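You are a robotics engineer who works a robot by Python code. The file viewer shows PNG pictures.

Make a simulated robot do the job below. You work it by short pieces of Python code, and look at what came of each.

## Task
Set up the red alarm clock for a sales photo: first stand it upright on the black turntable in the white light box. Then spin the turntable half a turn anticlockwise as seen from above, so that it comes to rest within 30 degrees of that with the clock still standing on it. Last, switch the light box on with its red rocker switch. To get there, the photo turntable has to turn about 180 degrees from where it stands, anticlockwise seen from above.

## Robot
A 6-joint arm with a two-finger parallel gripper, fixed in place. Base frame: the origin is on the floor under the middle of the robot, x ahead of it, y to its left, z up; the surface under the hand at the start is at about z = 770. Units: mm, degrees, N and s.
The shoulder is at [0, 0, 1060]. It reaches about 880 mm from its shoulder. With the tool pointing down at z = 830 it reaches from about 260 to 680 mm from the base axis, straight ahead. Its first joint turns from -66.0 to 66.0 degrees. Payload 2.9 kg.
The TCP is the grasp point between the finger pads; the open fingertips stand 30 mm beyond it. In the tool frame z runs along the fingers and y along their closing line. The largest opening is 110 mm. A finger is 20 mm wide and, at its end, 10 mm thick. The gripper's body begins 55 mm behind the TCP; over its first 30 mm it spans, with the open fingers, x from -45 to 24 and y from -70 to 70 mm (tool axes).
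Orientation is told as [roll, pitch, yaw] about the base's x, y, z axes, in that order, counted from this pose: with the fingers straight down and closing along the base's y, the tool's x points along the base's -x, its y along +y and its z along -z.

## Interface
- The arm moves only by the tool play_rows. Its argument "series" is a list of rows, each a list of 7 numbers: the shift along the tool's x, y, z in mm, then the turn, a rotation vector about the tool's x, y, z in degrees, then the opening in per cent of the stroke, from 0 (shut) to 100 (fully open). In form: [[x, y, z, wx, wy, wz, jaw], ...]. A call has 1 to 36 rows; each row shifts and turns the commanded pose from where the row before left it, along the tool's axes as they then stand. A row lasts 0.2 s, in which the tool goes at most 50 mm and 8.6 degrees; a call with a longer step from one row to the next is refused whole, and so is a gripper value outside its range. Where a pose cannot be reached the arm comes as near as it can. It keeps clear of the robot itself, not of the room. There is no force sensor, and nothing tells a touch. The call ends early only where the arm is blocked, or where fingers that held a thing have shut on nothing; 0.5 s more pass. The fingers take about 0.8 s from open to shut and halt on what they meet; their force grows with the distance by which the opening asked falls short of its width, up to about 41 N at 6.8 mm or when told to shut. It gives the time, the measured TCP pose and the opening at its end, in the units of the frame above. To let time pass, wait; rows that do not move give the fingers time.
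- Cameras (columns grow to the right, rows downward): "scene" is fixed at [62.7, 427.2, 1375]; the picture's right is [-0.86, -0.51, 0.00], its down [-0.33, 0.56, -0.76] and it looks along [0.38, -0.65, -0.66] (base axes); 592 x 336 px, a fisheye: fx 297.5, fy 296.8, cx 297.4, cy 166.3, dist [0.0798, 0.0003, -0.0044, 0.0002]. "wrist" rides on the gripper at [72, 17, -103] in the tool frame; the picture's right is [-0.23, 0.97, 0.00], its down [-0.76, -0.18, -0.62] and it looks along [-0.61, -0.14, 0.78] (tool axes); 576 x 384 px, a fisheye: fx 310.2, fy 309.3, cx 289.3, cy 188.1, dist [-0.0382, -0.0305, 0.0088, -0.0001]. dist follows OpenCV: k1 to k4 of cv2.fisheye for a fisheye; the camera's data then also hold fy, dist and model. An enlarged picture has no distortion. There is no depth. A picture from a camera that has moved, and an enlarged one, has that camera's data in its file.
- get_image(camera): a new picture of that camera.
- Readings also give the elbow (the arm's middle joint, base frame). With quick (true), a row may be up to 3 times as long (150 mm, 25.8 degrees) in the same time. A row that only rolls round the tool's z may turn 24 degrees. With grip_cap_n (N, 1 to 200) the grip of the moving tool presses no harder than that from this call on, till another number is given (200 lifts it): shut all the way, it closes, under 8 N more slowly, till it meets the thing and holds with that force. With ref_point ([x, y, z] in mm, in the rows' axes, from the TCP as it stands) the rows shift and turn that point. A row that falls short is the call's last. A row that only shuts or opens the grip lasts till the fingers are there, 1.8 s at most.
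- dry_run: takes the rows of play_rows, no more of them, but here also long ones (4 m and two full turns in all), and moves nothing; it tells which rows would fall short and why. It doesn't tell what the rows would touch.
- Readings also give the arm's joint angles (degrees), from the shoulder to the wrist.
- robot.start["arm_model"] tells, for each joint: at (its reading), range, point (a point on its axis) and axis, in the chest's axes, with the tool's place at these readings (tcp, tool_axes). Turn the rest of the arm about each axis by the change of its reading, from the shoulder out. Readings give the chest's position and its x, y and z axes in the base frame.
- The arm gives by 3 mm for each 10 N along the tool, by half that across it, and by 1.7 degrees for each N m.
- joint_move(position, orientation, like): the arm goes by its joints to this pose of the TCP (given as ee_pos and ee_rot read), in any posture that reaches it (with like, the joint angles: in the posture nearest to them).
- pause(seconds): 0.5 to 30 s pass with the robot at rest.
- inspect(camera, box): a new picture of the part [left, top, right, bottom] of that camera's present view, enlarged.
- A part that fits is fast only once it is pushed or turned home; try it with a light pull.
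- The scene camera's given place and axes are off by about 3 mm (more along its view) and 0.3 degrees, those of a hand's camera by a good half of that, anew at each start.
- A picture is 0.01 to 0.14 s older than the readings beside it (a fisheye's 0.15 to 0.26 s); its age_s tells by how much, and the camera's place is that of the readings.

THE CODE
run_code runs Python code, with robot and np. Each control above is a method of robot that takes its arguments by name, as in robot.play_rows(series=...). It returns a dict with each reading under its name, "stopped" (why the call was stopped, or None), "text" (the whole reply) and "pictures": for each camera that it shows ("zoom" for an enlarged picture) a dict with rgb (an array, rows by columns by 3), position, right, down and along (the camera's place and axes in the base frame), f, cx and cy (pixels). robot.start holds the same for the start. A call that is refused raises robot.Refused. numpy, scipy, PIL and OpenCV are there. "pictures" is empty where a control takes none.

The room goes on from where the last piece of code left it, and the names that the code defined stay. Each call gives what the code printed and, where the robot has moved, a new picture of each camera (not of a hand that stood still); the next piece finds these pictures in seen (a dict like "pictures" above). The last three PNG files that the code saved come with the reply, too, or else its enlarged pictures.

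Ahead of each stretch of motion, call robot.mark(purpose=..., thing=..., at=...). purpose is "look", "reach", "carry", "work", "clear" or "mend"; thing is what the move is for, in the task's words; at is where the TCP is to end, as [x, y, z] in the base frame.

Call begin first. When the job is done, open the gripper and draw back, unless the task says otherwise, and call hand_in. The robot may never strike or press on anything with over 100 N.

Request:
begin()

```text
The code runs in /workdir/runs/start0.
time: 0.0
ee_pos: [315.9, -291.9, 1156.9]
ee_rot: [0.1, 0.0, 0.0]
opening: 109.9
joint angles: [42.8, 14.4, 0.0, 90.0, 0.0, 75.6, -42.8]
elbow: [89.1, -80.7, 1407.1]
chest position: [0.3, 0.3, 1061.0]
chest axes: [[1.0, 0.0, 0.0], [0.0, 1.0, 0.0], [0.0, 0.0, 1.0]]
at 0 s; pictures: scene, wrist
```

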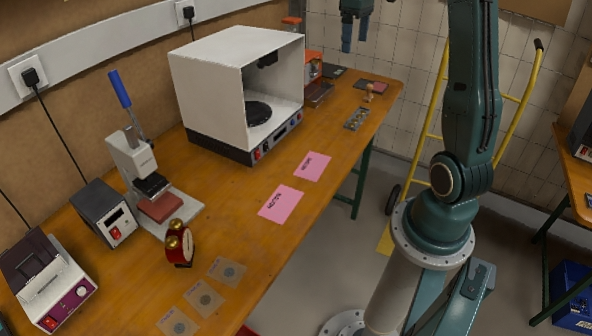

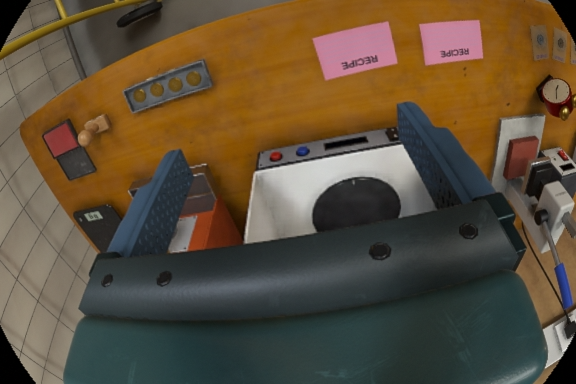

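```python
from PIL import Image
import cv2
print(robot.start.keys())
print(robot.start['arm_model'])
for k,v in robot.start['pictures'].items():
    print(k,{a:b for a,b in v.items() if a!='rgb'})
def zoom(cam,box,name=None):
    r=robot.inspect(camera=cam,box=box)
    p=r['pictures']['zoom']
    if name: Image.fromarray(p['rgb']).save(name)
    return p
z1=zoom('scene',[150,205,220,280],'a.png')
z2=zoom('scene',[215,70,325,175],'b.png')
z3=zoom('wrist',[510,60,576,135],'c.png')
print({a:b for a,b in z1.items() if a!='rgb'}, z1['rgb'].shape)
```

```text
dict_keys(['stopped', 'text', 'time', 'ee_pos', 'ee_rot', 'opening', 'joint angles', 'elbow', 'chest position', 'chest axes', 'pictures', 'arm_model'])
{'at': [42.76, 14.41, 0.0, 90.0, -0.01, 75.59, -42.75], 'range': [[-64.0, 64.0], [-84.0, 118.0], [0.0, 0.0], [2.0, 147.0], [-84.0, 84.0], [-115.0, 115.0], [-172.0, 172.0]], 'point': [[0.0, 0.0, -119.0], [0.0, 0.0, 0.0], [20.1, -18.6, 106.7], [87.8, -81.2, 348.4], [272.4, -251.9, 313.9], [315.5, -291.8, 298.8], [315.5, -291.8, 232.8]], 'axis': [[0.0, 0.0, -1.0], [0.679, 0.7342, 0.0], [0.0, 0.0, 0.0], [0.679, 0.7342, 0.0], [-0.1826, 0.1689, -0.9686], [0.6788, 0.7343, 0.0], [0.0001, 0.0, -1.0]], 'slides': [False, False, False, False, False, False, False], 'tcp': [315.5, -291.8, 97.8], 'tool_axes': [[-1.0, 0.0, -0.0001], [0.0, 1.0, 0.0], [0.0001, 0.0, -1.0]]}
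scene {'position': array([  62.7,  427.2, 1375. ]), 'right': array([-0.8625, -0.5061,  0.    ]), 'down': array([-0.3315,  0.5649, -0.7557]), 'along': array([ 0.3825, -0.6517, -0.655 ]), 'f': 297.5, 'cx': 297.4, 'cy': 166.3, 'fy': 296.8, 'dist': array([ 0.0798,  0.0003, -0.0044,  0.0002]), 'model': 'fisheye', 'age_s': 0.21}
wrist {'position': array([ 242.7, -274.5, 1261.8]), 'right': array([2.251e-01, 9.744e-01, 1.000e-04]), 'down': array([ 0.7614, -0.1759,  0.6241]), 'along': array([ 0.6081, -0.1404, -0.7814]), 'f': 310.2, 'cx': 289.3, 'cy': 188.1, 'fy': 309.3, 'dist': array([-0.0382, -0.0305,  0.0088, -0.0001]), 'model': 'fisheye', 'age_s': 0.21}
{'position': array([  62.7,  427.2, 1375. ]), 'right': array([-0.8625, -0.5061,  0.    ]), 'down': array([-0.3315,  0.5649, -0.7557]), 'along': array([ 0.3825, -0.6517, -0.655 ]), 'f': 2019.9, 'cx': 1120.7, 'cy': -269.1, 'age_s': 0.21} (592, 592, 3)
at 0 s; pictures: a.png, b.png, c.png
```

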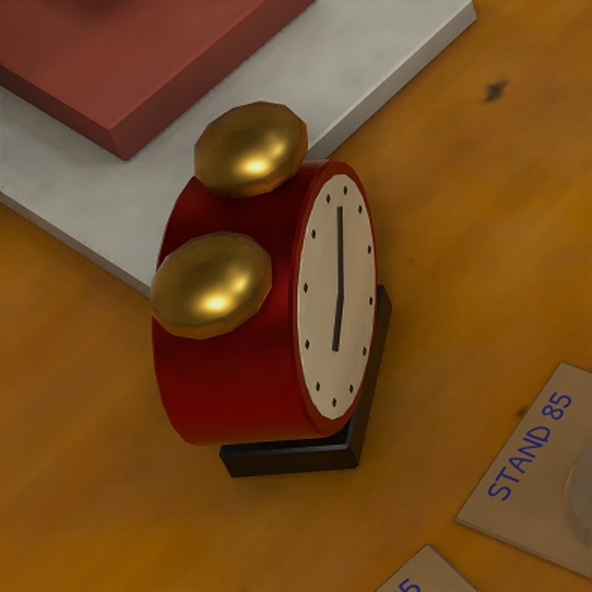

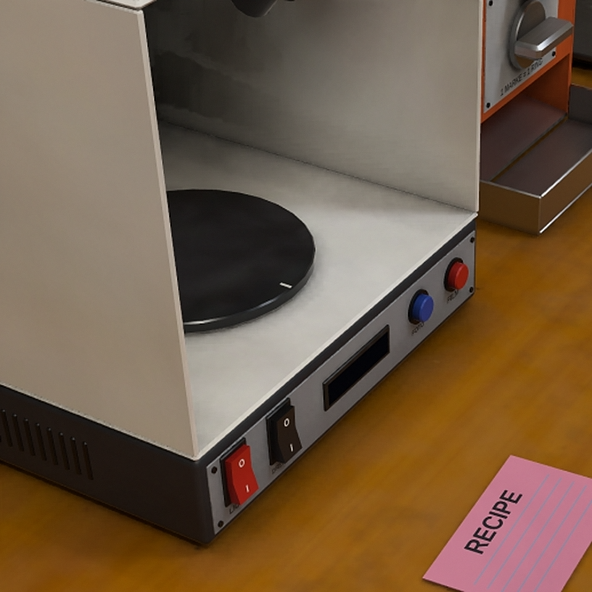

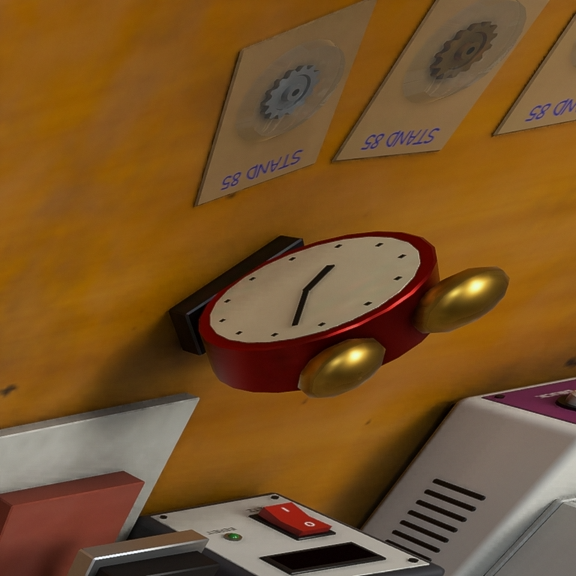

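```python
z4=zoom('scene',[160,15,320,175],'a.png')
z5=zoom('wrist',[235,95,425,255],'b.png')
z6=zoom('scene',[235,30,310,105],'c.png')
for z in (z2,z3,z4,z5,z6): print({a:b for a,b in z.items() if a!='rgb'}, z['rgb'].shape)
```

```text
{'position': array([  62.7,  427.2, 1375. ]), 'right': array([-0.8625, -0.5061,  0.    ]), 'down': array([-0.3315,  0.5649, -0.7557]), 'along': array([ 0.3825, -0.6517, -0.655 ]), 'f': 1533.7, 'cx': 445.2, 'cy': 533.9, 'age_s': 0.21} (592, 592, 3)
{'position': array([ 242.7, -274.5, 1261.8]), 'right': array([2.251e-01, 9.744e-01, 1.000e-04]), 'down': array([ 0.7614, -0.1759,  0.6241]), 'along': array([ 0.6081, -0.1404, -0.7814]), 'f': 673.9, 'cx': -615.9, 'cy': 629.3, 'age_s': 0.21} (576, 576, 3)
{'position': array([  62.7,  427.2, 1375. ]), 'right': array([-0.8625, -0.5061,  0.    ]), 'down': array([-0.3315,  0.5649, -0.7557]), 'along': array([ 0.3825, -0.6517, -0.655 ]), 'f': 967.9, 'cx': 511.0, 'cy': 562.0, 'age_s': 0.21} (592, 592, 3)
{'position': array([ 242.7, -274.5, 1261.8]), 'right': array([2.251e-01, 9.744e-01, 1.000e-04]), 'down': array([ 0.7614, -0.1759,  0.6241]), 'along': array([ 0.6081, -0.1404, -0.7814]), 'f': 852.7, 'cx': 156.4, 'cy': 330.5, 'age_s': 0.21} (576, 576, 3)
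{'position': array([  62.7,  427.2, 1375. ]), 'right': array([-0.8625, -0.5061,  0.    ]), 'down': array([-0.3315,  0.5649, -0.7557]), 'along': array([ 0.3825, -0.6517, -0.655 ]), 'f': 2099.9, 'cx': 484.4, 'cy': 1030.9, 'age_s': 0.21} (592, 592, 3)
at 0 s; pictures: a.png, b.png, c.png
```

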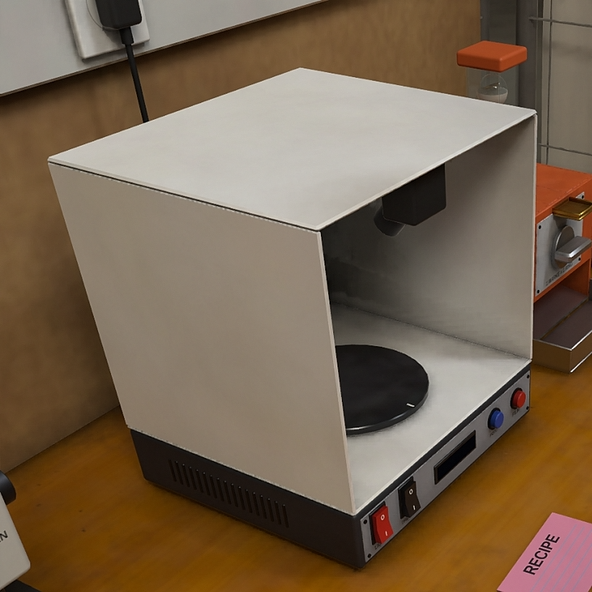

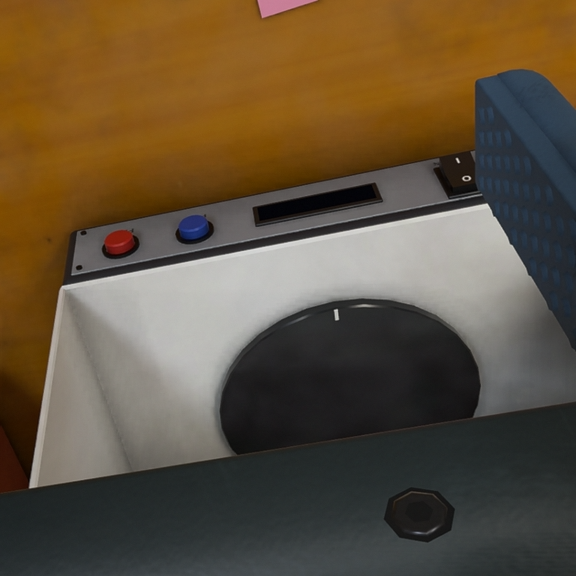

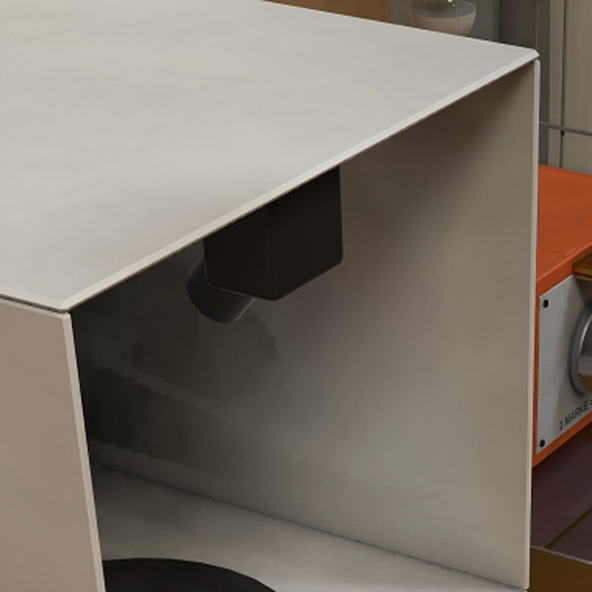

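```python
np.set_printoptions(precision=1,suppress=True)
def ray(p,u,v):
    if p.get('model')=='fisheye':
        K=np.array([[p['f'],0,p['cx']],[0,p['fy'],p['cy']],[0,0,1.]])
        x,y=cv2.fisheye.undistortPoints(np.array([[[u,v]]],float),K,np.array(p['dist'],float))[0,0]
    else:
        x=(u-p['cx'])/p['f']; y=(v-p['cy'])/p['f']
    d=np.array(p['right'])*x+np.array(p['down'])*y+np.array(p['along'])
    return np.array(p['position'],float),d/np.linalg.norm(d)
def proj(p,X):
    X=np.atleast_2d(X).astype(float)-p['position']
    c=np.stack([X@p['right'],X@p['down'],X@p['along']],1)
    if p.get('model')=='fisheye':
        r=np.hypot(c[:,0],c[:,1]); th=np.arctan2(r,c[:,2]); k=p['dist']
        td=th*(1+k[0]*th**2+k[1]*th**4+k[2]*th**6+k[3]*th**8)
        return np.stack([p['cx']+p['f']*td*c[:,0]/r,p['cy']+p['fy']*td*c[:,1]/r],1)
    return np.stack([p['cx']+p['f']*c[:,0]/c[:,2],p['cy']+p['f']*c[:,1]/c[:,2]],1)
def onz(p,u,v,z):
    o,d=ray(p,u,v); return o+d*(z-o[2])/d[2]
def tri(*obs):
    A=np.zeros((3,3));b=np.zeros(3);rs=[]
    for p,u,v in obs:
        o,d=ray(p,u,v); M=np.eye(3)-np.outer(d,d); A+=M;b+=M@o; rs.append((o,M))
    X=np.linalg.solve(A,b)
    return X,np.array([np.linalg.norm(M@(X-o)) for o,M in rs])
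print('mark',tri((z2,285,285),(z5,336.5,314.5)))
print('red btn',tri((z2,460,275),(z5,119,239)))
print('blue btn',tri((z2,425,308),(z5,193,224)))
print('floor corner right',tri((z2,477,213),(z5,62,288)))
print('blk O',tri((z2,286.5,422),(z5,466.5,178)))
print('blk I',tri((z2,291.5,447),(z5,457.5,160)))
print('screw',tri((z2,473,240),(z5,79,267.5)),tri((z2,471,290),(z5,84,232)))
print('clock centre',tri((z1,340,298),(z3,306,289)))
print('clock min tip',tri((z1,340,207),(z3,295,324)))
print('clock hr tip',tri((z1,335,350),(z3,332,266)))
print('bell1',tri((z1,251,149),(z3,342,367)))
print('bell2',tri((z1,211,286),(z3,462,300)))
print('card corner',tri((z1,456,520),(z3,333,161)),tri((z1,562,362),(z3,194,206)),tri((z1,456,520),(z3,318,162)))
print('plate corner',tri((z1,473,2),(z3,198,398)))
for n,(u,v) in dict(a=(232,477),b=(357,467),c=(393,305)).items(): print(n,onz(z1,u,v,770))
print('box bottom',onz(z4,358,569,770),onz(z4,145,478,770),onz(z4,531,407,770))
```

```text
mark (array([ 569.6, -239.5,  860.1]), array([1.6, 1.6]))
red btn (array([ 511.5, -359.5,  822.7]), array([1.3, 1.3]))
blue btn (array([ 511.9, -313.6,  821.4]), array([1.2, 1.2]))
floor corner right (array([ 519.6, -395.7,  850.7]), array([0.8, 0.8]))
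blk O (array([ 512.5, -155.2,  829. ]), array([1.2, 1.2]))
blk I (array([ 510.4, -155.4,  811.1]), array([1.2, 1.2]))
screw (array([ 517.1, -385.7,  835.6]), array([0.5, 0.5])) (array([ 517.6, -385.3,  795.3]), array([0.9, 0.9]))
clock centre (array([456.6, 238.3, 824. ]), array([1.5, 1.5]))
clock min tip (array([467.8, 221.2, 843.1]), array([1.6, 1.6]))
clock hr tip (array([447.5, 250.8, 819.5]), array([1.2, 1.2]))
bell1 (array([486.9, 230.1, 869.6]), array([2., 2.]))
bell2 (array([459.4, 269.9, 869.5]), array([1.3, 1.3]))
card corner (array([399.1, 261.7, 780.3]), array([0.4, 0.4])) (array([410.5, 201. , 773.6]), array([1.2, 1.2])) (array([400.8, 260.2, 774.9]), array([0.8, 0.8]))
plate corner (array([478.5, 150.9, 872. ]), array([5.5, 5.5]))
a [476.9 284.5 770. ]
b [444.9 261.7 770. ]
c [479.4 212.4 770. ]
box bottom [535.8 -92.7 770. ] [819.6 -95.6 770. ] [ 536.  -425.5  770. ]
at 0 s; pictures: none, as the robot has not moved
```

```python
z7=zoom('scene',[250,140,340,230],'a.png')
z8=zoom('wrist',[305,0,490,110],'b.png')
z9=zoom('scene',[245,135,280,170],'c.png')
def onx(p,u,v,x):
    o,d=ray(p,u,v); return o+d*(x-o[0])/d[0]
for n,(u,v) in dict(bl=(358,569),br=(531,407),fl=(355,514),fr=(531,360),tl=(319,230),tr=(537,110)).items(): print(n,onx(z4,u,v,519))
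```

```text
bl [519.  -74.3 791.4]
br [ 519.  -394.8  791.8]
fl [519.  -80.2 851.2]
fr [ 519.  -393.2  852. ]
tl [ 519.   -82.3 1104.4]
tr [ 519.  -397.4 1106.9]
at 0 s; pictures: a.png, b.png, c.png
```

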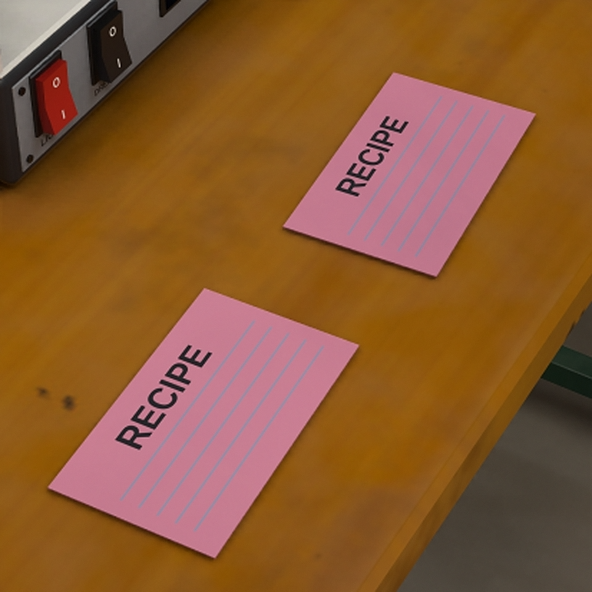

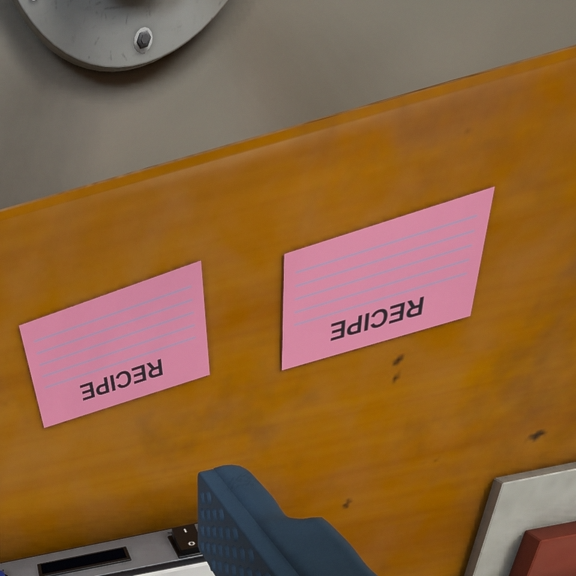

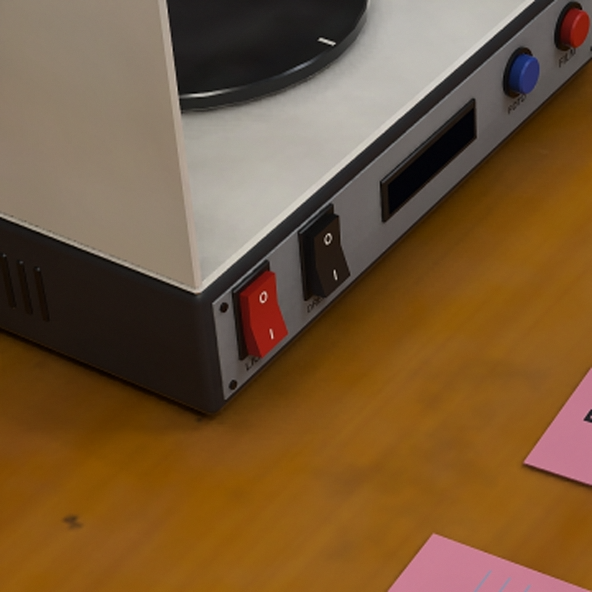

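```python
for a,b in [((393,72),(45,427)),((535,114),(19,325)),((436,276),(201,261)),((283,227),(210,375)),((205,288),(282,370)),((359,345),(285,254)),((215,558),(494,187)),((48,487),(470,316)),((68,402),(398,359)),((43,393),(396,377))]:
    print(tri((z7,*a),(z8,*b)))
def circ(P):
    P=np.array(P); A=np.c_[2*P[:,:2],np.ones(len(P))]; s=np.linalg.lstsq(A,(P[:,:2]**2).sum(1),rcond=None)[0]
    return s[:2],np.sqrt(s[2]+s[0]**2+s[1]**2)
P=[onz(z5,u,v,860) for u,v in [(233,451),(221,420),(226,385),(250,349),(290,320),(340,305),(390,304),(440,322),(472,355),(481,388),(473,416)]]
print(circ(P))
P=[onz(z2,u,v,860) for u,v in [(170,191),(210,189),(255,196),(295,215),(314,245),(305,275),(270,301),(230,315),(186,323)]]
print(circ(P))
print('red O',onx(z9,263.5,297,512.5),'I',onx(z9,271.5,334,510.4))
print('blk O',onx(z9,328,238,512.5),'I',onx(z9,335.5,274,510.4))
print('mark',tri((z9,327,41.5),(z5,336.5,314.5)))
print('top',[onz(z4,u,v,1107) for u,v in [(49,158),(301,68),(537,110),(319,228)]])
```

```text
(array([ 413.4, -252.2,  779.2]), array([0.6, 0.6]))
(array([ 338.5, -259.5,  778.1]), array([0.1, 0.1]))
(array([ 328. , -134.3,  777.2]), array([0.1, 0.1]))
(array([ 403.3, -127.4,  777.3]), array([0.1, 0.1]))
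(array([412.1, -75.6, 777.3]), array([0.5, 0.5]))
(array([336.7, -79.9, 777.1]), array([0.1, 0.1]))
(array([329.5,  46.1, 775.4]), array([0.2, 0.2]))
(array([405.2,  50.8, 776.1]), array([0.6, 0.6]))
(array([425.4,   8.4, 774.3]), array([1.4, 1.4]))
(array([438.1,   9.4, 774.1]), array([1., 1.]))
(array([ 644.7, -239.4]), np.float64(83.28740178114764))
(array([ 651.5, -240.7]), np.float64(84.3996080699404))
red O [ 512.5 -108.9  831. ] I [ 510.4 -108.8  813. ]
blk O [ 512.5 -153.6  831.4] I [ 510.4 -153.9  813.4]
mark (array([ 569.2, -239.5,  860.3]), array([1.5, 1.5]))
top [array([ 798.7,  -82.6, 1107. ]), array([ 797.9, -399. , 1107. ]), array([ 518.8, -397. , 1107. ]), array([ 516.8,  -80.1, 1107. ])]
at 0 s; pictures: none, as the robot has not moved
```

```python
za=zoom('scene',[95,110,235,290],'a.png')
zb=zoom('wrist',[480,60,576,230],'b.png')
zc=zoom('scene',[325,0,390,65],'c.png')
```

```text
at 0 s; pictures: a.png, b.png, c.png
```

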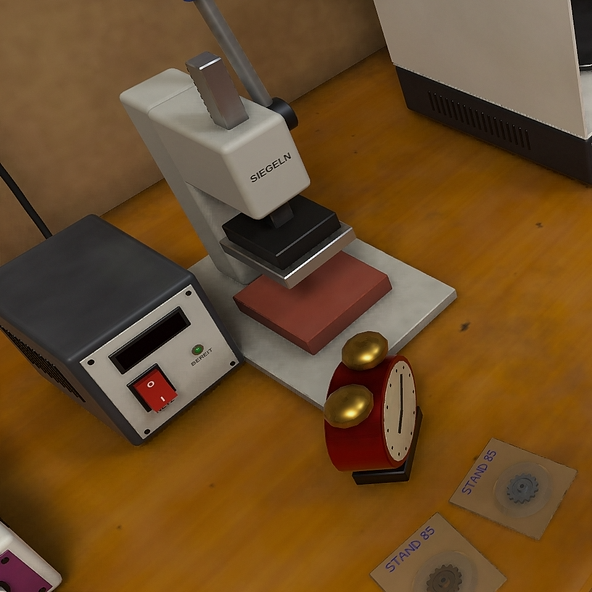

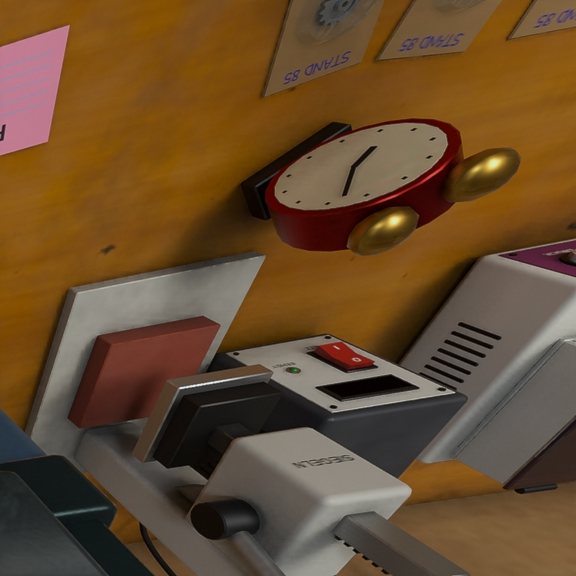

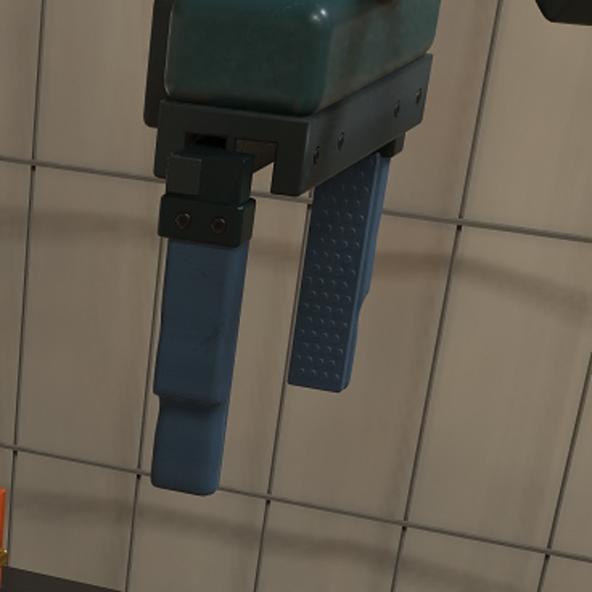

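```python
from scipy.spatial.transform import Rotation as Rot, Slerp
from scipy.optimize import least_squares
print('plate',tri((za,455,290),(zb,74,288)), onz(zb,265,254,785))
print('pad',tri((za,388,274),(zb,109,333)),tri((za,311,341),(zb,219,323)))
print('spot',tri((za,465,327),(zb,108,250)))
# dial ticks: 12,1,2,...11
t1=[(305.7,287.5),(313.5,233.5),(328.5,198),(345.5,190.5),(360,209.5),(369.5,249),(371,300.5),(364.5,351),(351.5,388.5),(334,402.5),(317.5,387),(307,344)]
t3=[(368,303.5),(321,324),(275,334.5),(239,332.5),(222,320.5),(227,301),None,(293.5,258.5),(338.5,246),(378,244.5),(401,256),(397.5,278)]
Q=[]
for a,b in zip(t1,t3):
    if b: X,e=tri((z1,*a),(z3,*b)); Q.append(X); print(X,e)
Q=np.array(Q); u,s,vt=np.linalg.svd(Q-Q.mean(0)); print('normal',vt[2]*1000, np.degrees(np.arctan(vt[2][1]/vt[2][0])))
print('foot',tri((z1,357,467),(z3,281,236)),tri((z1,393,305),(z3,169,311)),tri((z1,351,447),(z3,303,239)),tri((z1,387,287),(z3,186,315)))
AM=robot.start['arm_model']; CH=np.array([0,0,1060.])
def fk(q,allp=False):
    R=np.eye(3); t=np.zeros(3); pts=[]
    for i in range(7):
        a=np.array(AM['axis'][i]); p=np.array(AM['point'][i]); pts.append(R@p+t+CH)
        if not a.any(): continue
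        Ri=Rot.from_rotvec(a/np.linalg.norm(a)*np.radians(q[i]-AM['at'][i])).as_matrix()
        t=R@(p-Ri@p)+t; R=R@Ri
    out=(R@np.array(AM['tcp'])+t+CH, R@np.array(AM['tool_axes']).T)
    return out+(np.array(pts),) if allp else out
R0=np.diag([-1.,1,-1])
def RPY(r,p,y): return Rot.from_euler('xyz',[r,p,y],degrees=True).as_matrix()@R0
def toRPY(R): return Rot.from_matrix(R@R0.T).as_euler('xyz',degrees=True)
def ORI(down,head,roll=0): return RPY(0,-(90-down),head)@Rot.from_euler('z',roll,degrees=True).as_matrix()
def ik(p,R,q0):
    idx=[0,1,3,4,5,6]
    def f(x):
        q=np.zeros(7); q[idx]=x; a,b=fk(q)
        return np.r_[a-p,Rot.from_matrix(b@R.T).as_rotvec()*200]
    s=least_squares(f,np.array(q0,float)[idx]); q=np.zeros(7); q[idx]=s.x
    return q,np.linalg.norm(s.fun)
for n,p,R in [('pre',[395,196,879],ORI(30,34)),('grasp',[473,250,824],ORI(30,34)),('mid',[430,0,930],ORI(30,10)),('front',[440,-240,935],ORI(30,0)),('front',[440,-220,935],ORI(30,-12)),('place',[648,-240,909],ORI(30,0)),('place',[648,-240,909],ORI(30,-12)),('s0',[630,-168,887],ORI(40,0)),('s1',[560,-240,887],ORI(40,0)),('s2',[630,-312,887],ORI(40,0)),('sw',[490,-109,826],ORI(40,0))]:
    q,e=ik(np.array(p,float),R,[-np.degrees(np.arctan2(p[1],p[0])),40,110,0,-30,0]); print(n,q,round(e,2),fk(q,True)[2][3:].tolist().__repr__()[:0],fk(q,True)[2][3:].round(0).tolist())
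```

```text
plate (array([540. , 103.8, 782.2]), array([3.8, 3.8])) [537.5 250.5 785. ]
pad (array([585.3, 133.5, 803.7]), array([7.4, 7.4])) (array([589. , 221.4, 805.1]), array([1.9, 1.9]))
spot (array([510.3, 127.3, 773.8]), array([0.9, 0.9]))
[457.9 248.1 846. ] [2.8 2.8]
[468.5 232.8 844.6] [0.1 0.1]
[475.5 219.  838.8] [2.7 2.7]
[477.5 210.5 828.9] [5.3 5.3]
[474.2 209.3 818.1] [6.7 6.7]
[466.2 215.4 809.6] [6.8 6.8]
[445.6 242.3 806.7] [3.2 3.2]
[438.5 255.5 812.6] [0.5 0.5]
[436.1 264.3 821.9] [1.9 1.9]
[439.1 266.2 832.6] [3.6 3.6]
[447.1 260.3 841.5] [3.9 3.9]
normal [ 769.   552.4 -321.5] 35.691056209612974
foot (array([441.3, 262.7, 773.7]), array([1.1, 1.1])) (array([475. , 214.1, 774.6]), array([1., 1.])) (array([440.4, 262.4, 786.6]), array([0.6, 0.6])) (array([474.3, 214.2, 786.3]), array([0.6, 0.6]))
Traceback (most recent call last):
  File "code7", line 37, in <module>
    q,e=ik(np.array(p,float),R,[-np.degrees(np.arctan2(p[1],p[0])),40,110,0,-30,0]); print(n,q,round(e,2),fk(q,True)[2][3:].tolist().__repr__()[:0],fk(q,True)[2][3:].round(0).tolist())
        ~~^^^^^^^^^^^^^^^^^^^^^^^^^^^^^^^^^^^^^^^^^^^^^^^^^^^^^^^^^^^^^^^^^^^^^^^^^
  File "code7", line 34, in ik
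    s=least_squares(f,np.array(q0,float)[idx]); q=np.zeros(7); q[idx]=s.x
                      ~~~~~~~~~~~~~~~~~~^^^^^
IndexError: index 6 is out of bounds for axis 0 with size 6
at 0 s; pictures: none, as the robot has not moved
```

```python
t3b=[t3[-1]]+t3[:-1]
Q=[]
for a,b in zip(t1,t3b):
    if b: X,e=tri((z1,*a),(z3,*b)); Q.append(X); print(X,e)
Q=np.array(Q); u,s,vt=np.linalg.svd(Q-Q.mean(0)); print('normal',vt[2]*1000, np.degrees(np.arctan(vt[2][1]/vt[2][0])))
for n,p,R in [('pre',[395,196,879],ORI(30,34)),('grasp',[473,250,824],ORI(30,34)),('mid',[430,0,930],ORI(30,10)),('front',[440,-240,935],ORI(30,0)),('front',[440,-220,935],ORI(30,-12)),('place',[648,-240,909],ORI(30,0)),('place',[648,-240,909],ORI(30,-12)),('s0',[630,-168,887],ORI(40,0)),('s1',[560,-240,887],ORI(40,0)),('s2',[630,-312,887],ORI(40,0)),('sw',[490,-109,826],ORI(40,0))]:
    q,e=ik(np.array(p,float),R,[-np.degrees(np.arctan2(p[1],p[0])),40,0,110,0,-30,0]); print(n,q,round(e,2),fk(q,True)[2][3:].round(0).tolist())
```

```text
[447.7 250.7 852.5] [1.5 1.5]
[456.8 237.6 857.2] [1.5 1.5]
[466.  224.3 852.7] [1.7 1.7]
[472.7 215.1 841.3] [1.4 1.4]
[475.2 211.6 825.2] [1.6 1.6]
[472.9 215.  809.2] [1.5 1.5]
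[466.3 224.6 797.4] [1.5 1.5]
[447.5 251.  797.7] [1.3 1.3]
[441.  260.6 808.8] [1.4 1.4]
[438.7 264.  824.3] [1.5 1.5]
[441.  260.3 840.6] [1.6 1.6]
normal [819.  573.8   4. ] 35.01371225742179
pre [-12.3  50.    0.  142.3 -45.1 -63.2 -53.1] 0.0 [[293.0, 64.0, 1274.0], [269.0, 59.0, 1021.0], [251.0, 99.0, 980.0], [298.0, 131.0, 947.0]]
grasp [-21.7  57.5   0.  121.2 -19.5 -56.5 -22.6] 0.0 [[302.0, 120.0, 1233.0], [335.0, 133.0, 982.0], [329.0, 153.0, 925.0], [376.0, 185.0, 892.0]]
mid [ 15.2  38.2   0.  145.9 -39.9 -54.8 -47.6] 0.0 [[241.0, -66.0, 1331.0], [252.0, -69.0, 1077.0], [259.0, -30.0, 1031.0], [315.0, -20.0, 998.0]]
front [ 49.2  41.4   0.  126.3 -47.1 -26.6 -55.8] 0.0 [[173.0, -200.0, 1316.0], [227.0, -262.0, 1076.0], [266.0, -240.0, 1036.0], [323.0, -240.0, 1003.0]]
front [ 40.2  38.3   0.  133.1 -33.9 -42.8 -39.6] 0.0 [[191.0, -162.0, 1330.0], [242.0, -205.0, 1085.0], [270.0, -184.0, 1036.0], [326.0, -196.0, 1003.0]]
place [ 29.8  56.8   0.   86.3 -26.8 -17.5 -24.6] 0.0 [[280.0, -161.0, 1237.0], [432.0, -248.0, 1053.0], [474.0, -240.0, 1010.0], [531.0, -240.0, 977.0]]
place [ 24.5  54.8   0.   90.2 -11.8 -24.  -11.2] 0.0 [[288.0, -131.0, 1248.0], [442.0, -201.0, 1058.0], [478.0, -204.0, 1010.0], [534.0, -216.0, 977.0]]
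s0 [ 21.4  52.7   0.   94.  -16.8 -14.  -18.3] 0.0 [[288.0, -113.0, 1259.0], [440.0, -173.0, 1065.0], [476.0, -168.0, 1016.0], [527.0, -168.0, 974.0]]
s1 [ 33.8  50.2   0.  101.7 -26.2 -15.  -30.5] 0.0 [[250.0, -167.0, 1273.0], [370.0, -248.0, 1064.0], [406.0, -240.0, 1016.0], [457.0, -240.0, 974.0]]
s2 [ 36.   60.5   0.   75.3 -26.7   0.2 -24.9] 0.0 [[270.0, -196.0, 1215.0], [429.0, -312.0, 1055.0], [476.0, -312.0, 1016.0], [527.0, -312.0, 974.0]]
sw [ 21.8  52.3   0.  124.9 -22.8 -42.8 -30.3] 0.0 [[286.0, -114.0, 1261.0], [325.0, -130.0, 1011.0], [336.0, -109.0, 955.0], [387.0, -109.0, 913.0]]
at 0 s; pictures: none, as the robot has not moved
```

```python
def ony(p,u,v,y):
    o,d=ray(p,u,v); return o+d*(y-o[1])/d[1]
for x in (520,525,530,535): print(x,onx(z6,274,300,x),onx(z6,343,262,x))
print('back',ony(z6,207,283,-210),'lens',ony(z6,222,322,-239.5),ony(z6,188,290,-239.5))
# clock outline on the face plane
nC=np.array([np.cos(np.radians(35)),np.sin(np.radians(35)),0]); F=np.array([456.9,237.8,825])
def onplane(p,u,v,X,n):
    o,d=ray(p,u,v); return o+d*((X-o)@n)/(d@n)
c=onplane(z1,338,296,F,nC); print(c)
for uv in [(335,161),(320,436),(294,290)]: print(np.linalg.norm(onplane(z1,*uv,F+nC,nC)-c))
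print('foot back',onz(z1,232,477,774),onz(z1,357,467,774))
CMD=[np.array(robot.start['ee_pos'],float),RPY(*robot.start['ee_rot'])]
def mkrows(path,start=None):
    p,R=start or CMD; rows=[]
    for (p2,R2,j) in path:
        rows.append([float(v) for v in np.r_[R.T@(np.array(p2)-p),Rot.from_matrix(R.T@R2).as_rotvec(degrees=True),j]]); p,R=np.array(p2,float),R2
    return rows
def ease(n,a=0.25,b=None):
    b=a if b is None else b
    t=(np.arange(n)+.5)/n; v=np.minimum(1,np.minimum(t/max(a,1e-6),(1-t)/max(b,1e-6))); s=np.cumsum(v); return s/s[-1]
def bez(ctrl,s):
    ctrl=np.array(ctrl,float); ts=np.linspace(0,1,400); n=len(ctrl)-1
    from math import comb
    B=sum(comb(n,k)*(ts**k*(1-ts)**(n-k))[:,None]*ctrl[k] for k in range(n+1))
    L=np.r_[0,np.cumsum(np.linalg.norm(np.diff(B,axis=0),axis=1))]
    if L[-1]<1e-9: return np.tile(B[0],(len(s),1))
    return np.stack([np.interp(s*L[-1],L,B[:,k]) for k in range(3)],1)
def seg(ctrl,Ra,Rb,n,j0,j1=None,a=0.25,b=None,rend=1.0):
    s=ease(n,a,b); P=bez(ctrl,s); sl=Slerp([0,1],Rot.from_matrix([Ra,Rb])); j1=j0 if j1 is None else j1
    return [(P[i],sl(min(1,s[i]/rend)).as_matrix(),j0+(j1-j0)*s[i]) for i in range(n)]
def check(path,q0,every=1):
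    q=np.array(q0,float); rows=np.array(mkrows(path))
    for i,(p,R,j) in enumerate(path):
        q,e=ik(p,R,q)
        if i%every==0 or i==len(path)-1: print(i,p,toRPY(R),q,round(e,1))
    print('max step',np.linalg.norm(rows[:,:3],axis=1).max(),np.linalg.norm(rows[:,3:6],axis=1).max())
    print(robot.dry_run(series=rows.tolist())['text'])
def go(path,**kw):
    global LAST
    r=robot.play_rows(series=mkrows(path),**kw); CMD[0]=np.array(path[-1][0],float); CMD[1]=path[-1][1]; LAST=r
    print(r['text']); print('cmd',CMD[0],toRPY(CMD[1])); return r
RG=ORI(32,35); G=np.array([473.2,249.6,825]); PRE=G-RG[:,2]*85+np.array([0,0,8])
path=seg([CMD[0],[350,-80,1130],PRE+np.array([-25,-45,75]),PRE],CMD[1],RG,18,100)
check(path,robot.start['joint angles'])
```

```text
520 [ 520.  -197.  1068.2] [ 520.  -243.7 1067.2]
525 [ 525.  -203.9 1064.9] [ 525.  -251.1 1063.8]
530 [ 530.  -210.7 1061.5] [ 530.  -258.4 1060.4]
535 [ 535.  -217.5 1058.2] [ 535.  -265.7 1057.1]
back [ 560.8 -210.  1062.2] lens [ 578.  -239.5 1032.8] [ 594.  -239.5 1042.9]
[455.4 239.9 829.7]
41.338955659534584
41.713173845011426
36.569121044553285
foot back [474.2 285.4 774. ] [442.4 262.8 774. ]
0 [ 316.7 -287.1 1156.3] [ 0.2 -0.5  0.3] [ 42.7  14.    0.   90.8  -1.9  75.  -41.1] 0.0
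1 [ 319.  -272.9 1154.1] [ 0.7 -1.8  1. ] [ 42.3  12.5   0.   93.3  -6.   73.2 -37.5] 0.0
2 [ 322.8 -249.4 1149.6] [ 1.3 -4.2  2.3] [ 41.2  10.2   0.   97.3 -11.2  70.  -32.9] 0.0
3 [ 328.  -216.7 1141.7] [ 2.1 -7.4  4.1] [ 39.3   7.4   0.  102.8 -16.   65.1 -28.7] 0.0
4 [ 334.8 -175.4 1129.1] [  3.1 -11.7   6.3] [ 36.1   4.3   0.  109.6 -19.4  58.1 -25.4] 0.0
5 [ 341.4 -134.9 1114.2] [  3.9 -16.    8.4] [ 32.2   1.9   0.  116.  -21.1  50.4 -23.5] 0.0
6 [ 348.1  -95.1 1097.3] [  4.5 -20.3  10.6] [ 27.7   0.5   0.  122.1 -21.7  41.9 -22.3] 0.0
7 [ 354.7  -56.2 1078.6] [  5.  -24.6  12.7] [ 22.6   0.1   0.  127.8 -21.6  32.6 -21.6] 0.0
8 [ 361.4  -18.1 1058.2] [  5.3 -28.9  15. ] [ 17.    1.1   0.  132.8 -21.1  22.3 -21.2] 0.0
9 [ 368.2   19.2 1036.4] [  5.4 -33.2  17.3] [ 11.1   3.6   0.  137.2 -20.4  10.9 -21. ] 0.0
10 [ 375.    55.6 1013.2] [  5.3 -37.6  19.7] [  5.    7.8   0.  140.6 -19.7  -1.3 -21.1] 0.0
11 [382.1  91.  988.6] [  4.9 -41.9  22.2] [ -0.9  13.7   0.  142.8 -19.4 -14.2 -21.5] 0.0
12 [389.4 125.3 962.4] [  4.3 -46.2  25. ] [ -6.4  21.2   0.  143.7 -19.7 -27.1 -22.7] 0.0
13 [397.3 158.  934.5] [  3.2 -50.5  28.2] [-11.2  29.7   0.  143.  -21.2 -39.3 -24.9] 0.0
14 [403.9 181.8 911.2] [  2.1 -53.8  30.9] [-14.1  36.9   0.  141.2 -23.6 -47.8 -28.2] 0.0
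15 [409.3 197.4 893.4] [  1.  -56.2  33.1] [-15.5  42.2   0.  139.3 -26.6 -53.2 -31.9] 0.0
16 [412.9 205.8 882. ] [  0.3 -57.5  34.5] [-15.9  45.6   0.  137.9 -29.3 -56.1 -35.2] 0.0
17 [414.2 208.3 878. ] [  0. -58.  35.] [-16.   46.8   0.  137.4 -30.5 -57.  -36.6] 0.0
max step 43.71232928475132 4.936788765599031
every row is in reach
at 0 s; pictures: scene, wrist
```

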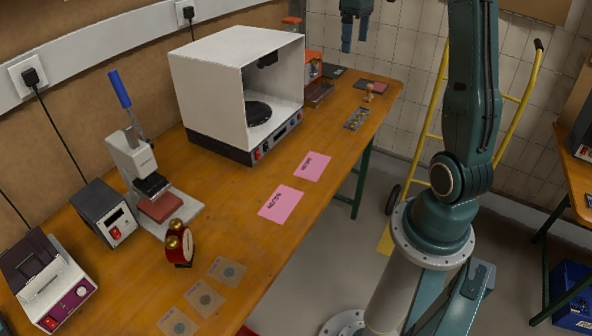

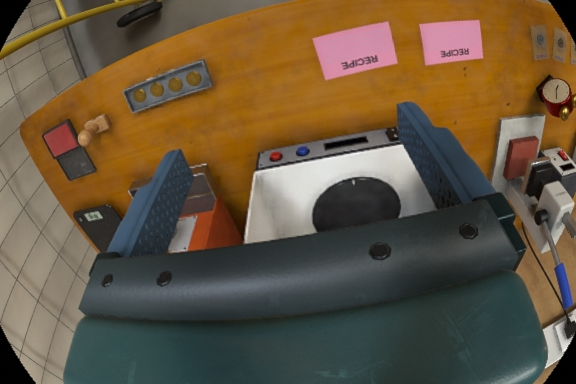

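```python
RG=ORI(30,35); PRE=G-RG[:,2]*85+np.array([0,0,8])
path=seg([CMD[0],[350,-80,1130],PRE+np.array([-25,-45,75]),PRE],CMD[1],RG,18,100)
robot.mark(purpose='reach',thing='red alarm clock',at=G.tolist())
r=go(path)
w1=robot.get_image(camera='wrist')['pictures']['wrist']
zd=zoom('scene',[150,130,320,300],'a.png')
```

```text
time: 4.2
ee_pos: [412.0, 206.8, 876.0]
ee_rot: [-0.5, -60.2, 35.5]
opening: 109.9
joint angles: [-14.2, 49.4, 0.0, 137.9, -38.1, -60.1, -45.2]
elbow: [288.2, 70.8, 1275.9]
joints allow a turn about the tool's z of: [210.0, -130.0]
chest position: [0.3, 0.3, 1061.0]
chest axes: [[1.0, 0.0, 0.0], [0.0, 1.0, 0.0], [0.0, 0.0, 1.0]]
cmd [412.9 207.4 875.5] [ -0. -60.  35.]
at 4 s; pictures: scene, wrist, a.png
```

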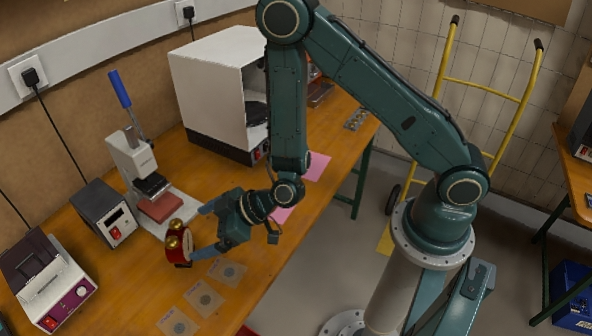

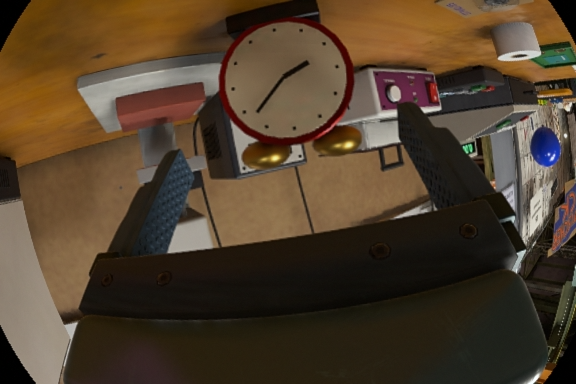

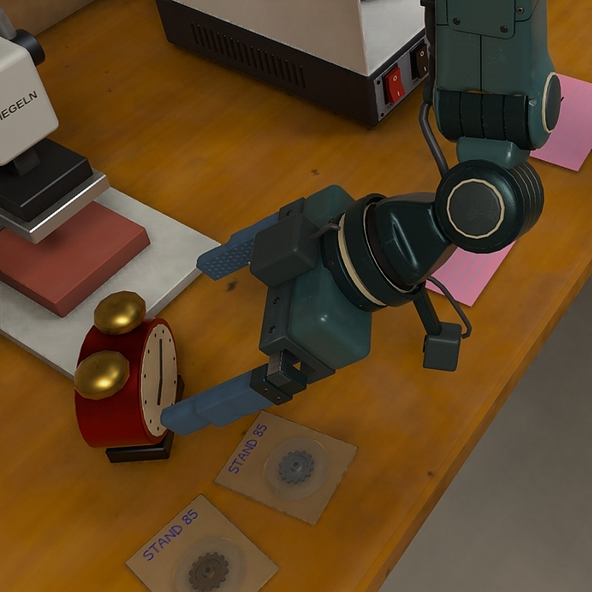

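```python
def draw(p,pts,name,col=(0,255,0)):
    im=p['rgb'].copy()
    for u,v in proj(p,np.array(pts,float)):
        if abs(u)<5000 and abs(v)<5000: cv2.circle(im,(int(round(u)),int(round(v))),2,col,-1)
    Image.fromarray(im).save(name)
def pose(r=None):
    r=r or LAST; return np.array(r['ee_pos'],float),RPY(*r['ee_rot'])
ze=zoom('wrist',[200,0,380,180])
draw(ze,list(Q)+[[441.3,262.7,773.7],[475,214.1,774.6],[486.9,230.1,869.6],[459.4,269.9,869.5]],'a.png')
zf=zoom('scene',[185,170,305,270])
p,R=pose()
pts=[p+R@np.array(v) for v in [[72,17,-103],[10,55,30],[-10,55,30],[10,-55,30],[-10,-55,30],[-45,0,-55],[-45,0,-85],[-45,0,-137],[0,0,-201]]]
draw(zf,pts,'b.png')
```

```text
at 4 s; pictures: a.png, b.png
```

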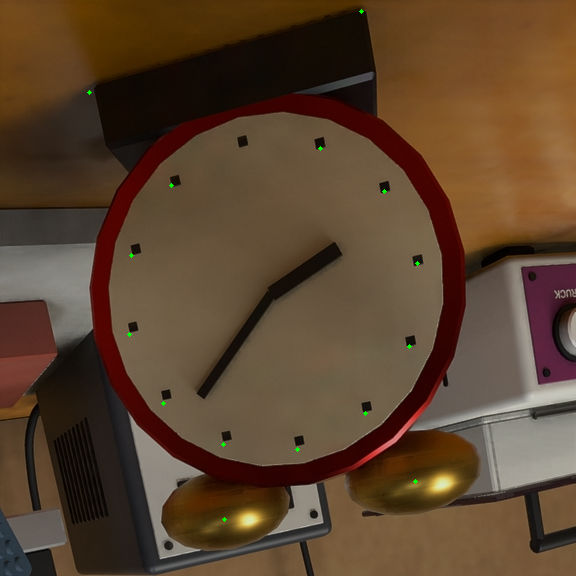

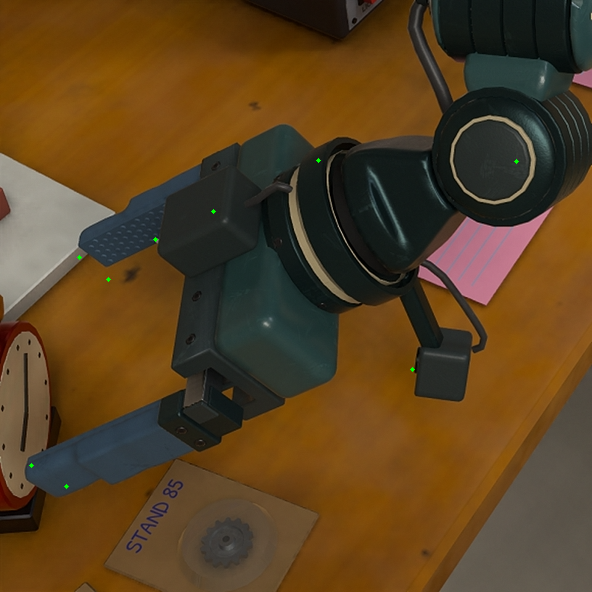

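```python
for pic,(pp,RR) in [(z3,pose(robot.start)),(ze,pose())]:
    print(RR.T@(pic['position']-pp), (RR.T@pic['along']*1000),(RR.T@pic['right']*1000))
zg=zoom('wrist',[140,130,220,210]); zh=zoom('wrist',[380,85,460,165])
tips=[p+R@np.array(v) for v in [[10,55,30],[-10,55,30],[10,-55,30],[-10,-55,30],[10,65,30],[10,-65,30],[10,55,0],[10,-55,0],[-10,55,0],[-10,-55,0]]]
draw(zg,tips,'a.png'); draw(zh,tips,'b.png')
zi=zoom('scene',[175,195,245,265]); draw(zi,tips,'c.png')
print(proj(zg,tips),proj(zh,tips),proj(zi,tips))
```

```text
[  73.2   17.6 -104.9] [-608.1 -141.8  781.2] [-225.1  974.4    1.6]
[  71.8   16.2 -102.2] [-604.6 -142.1  783.8] [-227.9  973.7    0.8]
[[1712.8 -164.4]
 [1711.8   75.1]
 [ 320.4  136.3]
 [ 422.7  330.6]
 [1855.5 -195.2]
 [ 208.   160.6]
 [1862.1   24.6]
 [ 194.9  357.6]
 [1846.4  291.1]
 [ 325.2  565.4]] [[  129.3   174.8]
 [  128.5   382.2]
 [-1076.8   435.3]
 [ -988.2   603.6]
 [  252.9   148.1]
 [-1174.2   456.3]
 [  258.7   338.4]
 [-1185.5   626.9]
 [  245.    569.3]
 [-1072.6   806.9]] [[192.5 525.8]
 [137.  492.4]
 [261.4 192.4]
 [214.2 157.1]
 [185.3 560.9]
 [266.8 166.2]
 [281.9 487.5]
 [340.3 154.7]
 [227.5 452.8]
 [294.  118.2]]
at 4 s; pictures: a.png, b.png, c.png
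```

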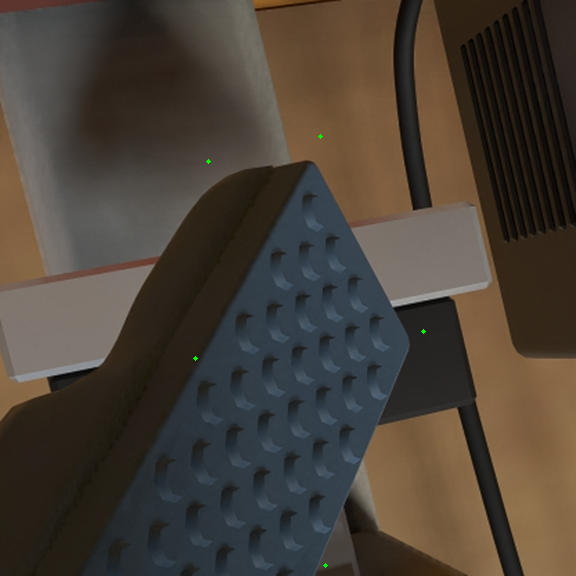

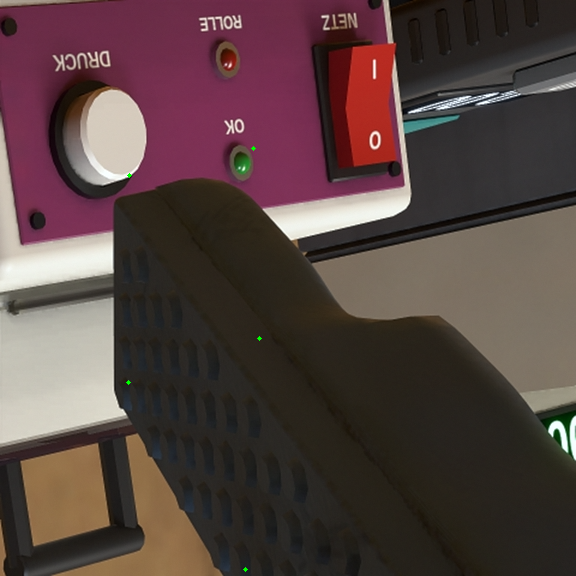

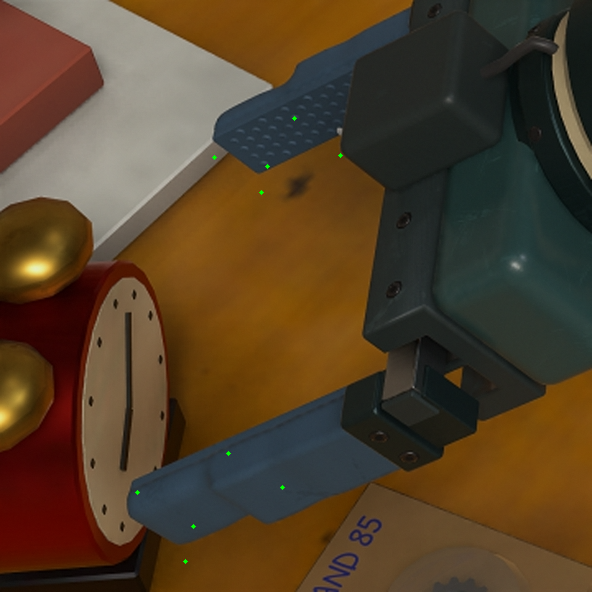

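```python
G=np.array([473.2,249.8,824.5])
path=seg([CMD[0],G-RG[:,2]*35,G],RG,RG,6,100,a=0.3,b=0.5)
robot.mark(purpose='reach',thing='red alarm clock',at=G.tolist())
r=go(path+[(G,RG,0)],grip_cap_n=30)
rG=r
w2=robot.get_image(camera='wrist')['pictures']['wrist']
zj=zoom('scene',[150,205,220,280],'a.png')
zk=zoom('wrist',[170,0,430,260],'b.png')
```

```text
time: 7.0
ee_pos: [473.9, 249.3, 823.7]
ee_rot: [-0.2, -60.0, 35.4]
opening: 83.0
joint angles: [-20.6, 57.5, 0.0, 121.0, -22.6, -55.6, -26.5]
elbow: [306.1, 115.6, 1234.4]
joints allow a turn about the tool's z of: [200.0, -140.0]
chest position: [0.3, 0.3, 1061.0]
chest axes: [[1.0, 0.0, 0.0], [0.0, 1.0, 0.0], [0.0, 0.0, 1.0]]
cmd [473.2 249.8 824.5] [ -0. -60.  35.]
at 7 s; pictures: scene, wrist, a.png, b.png
```

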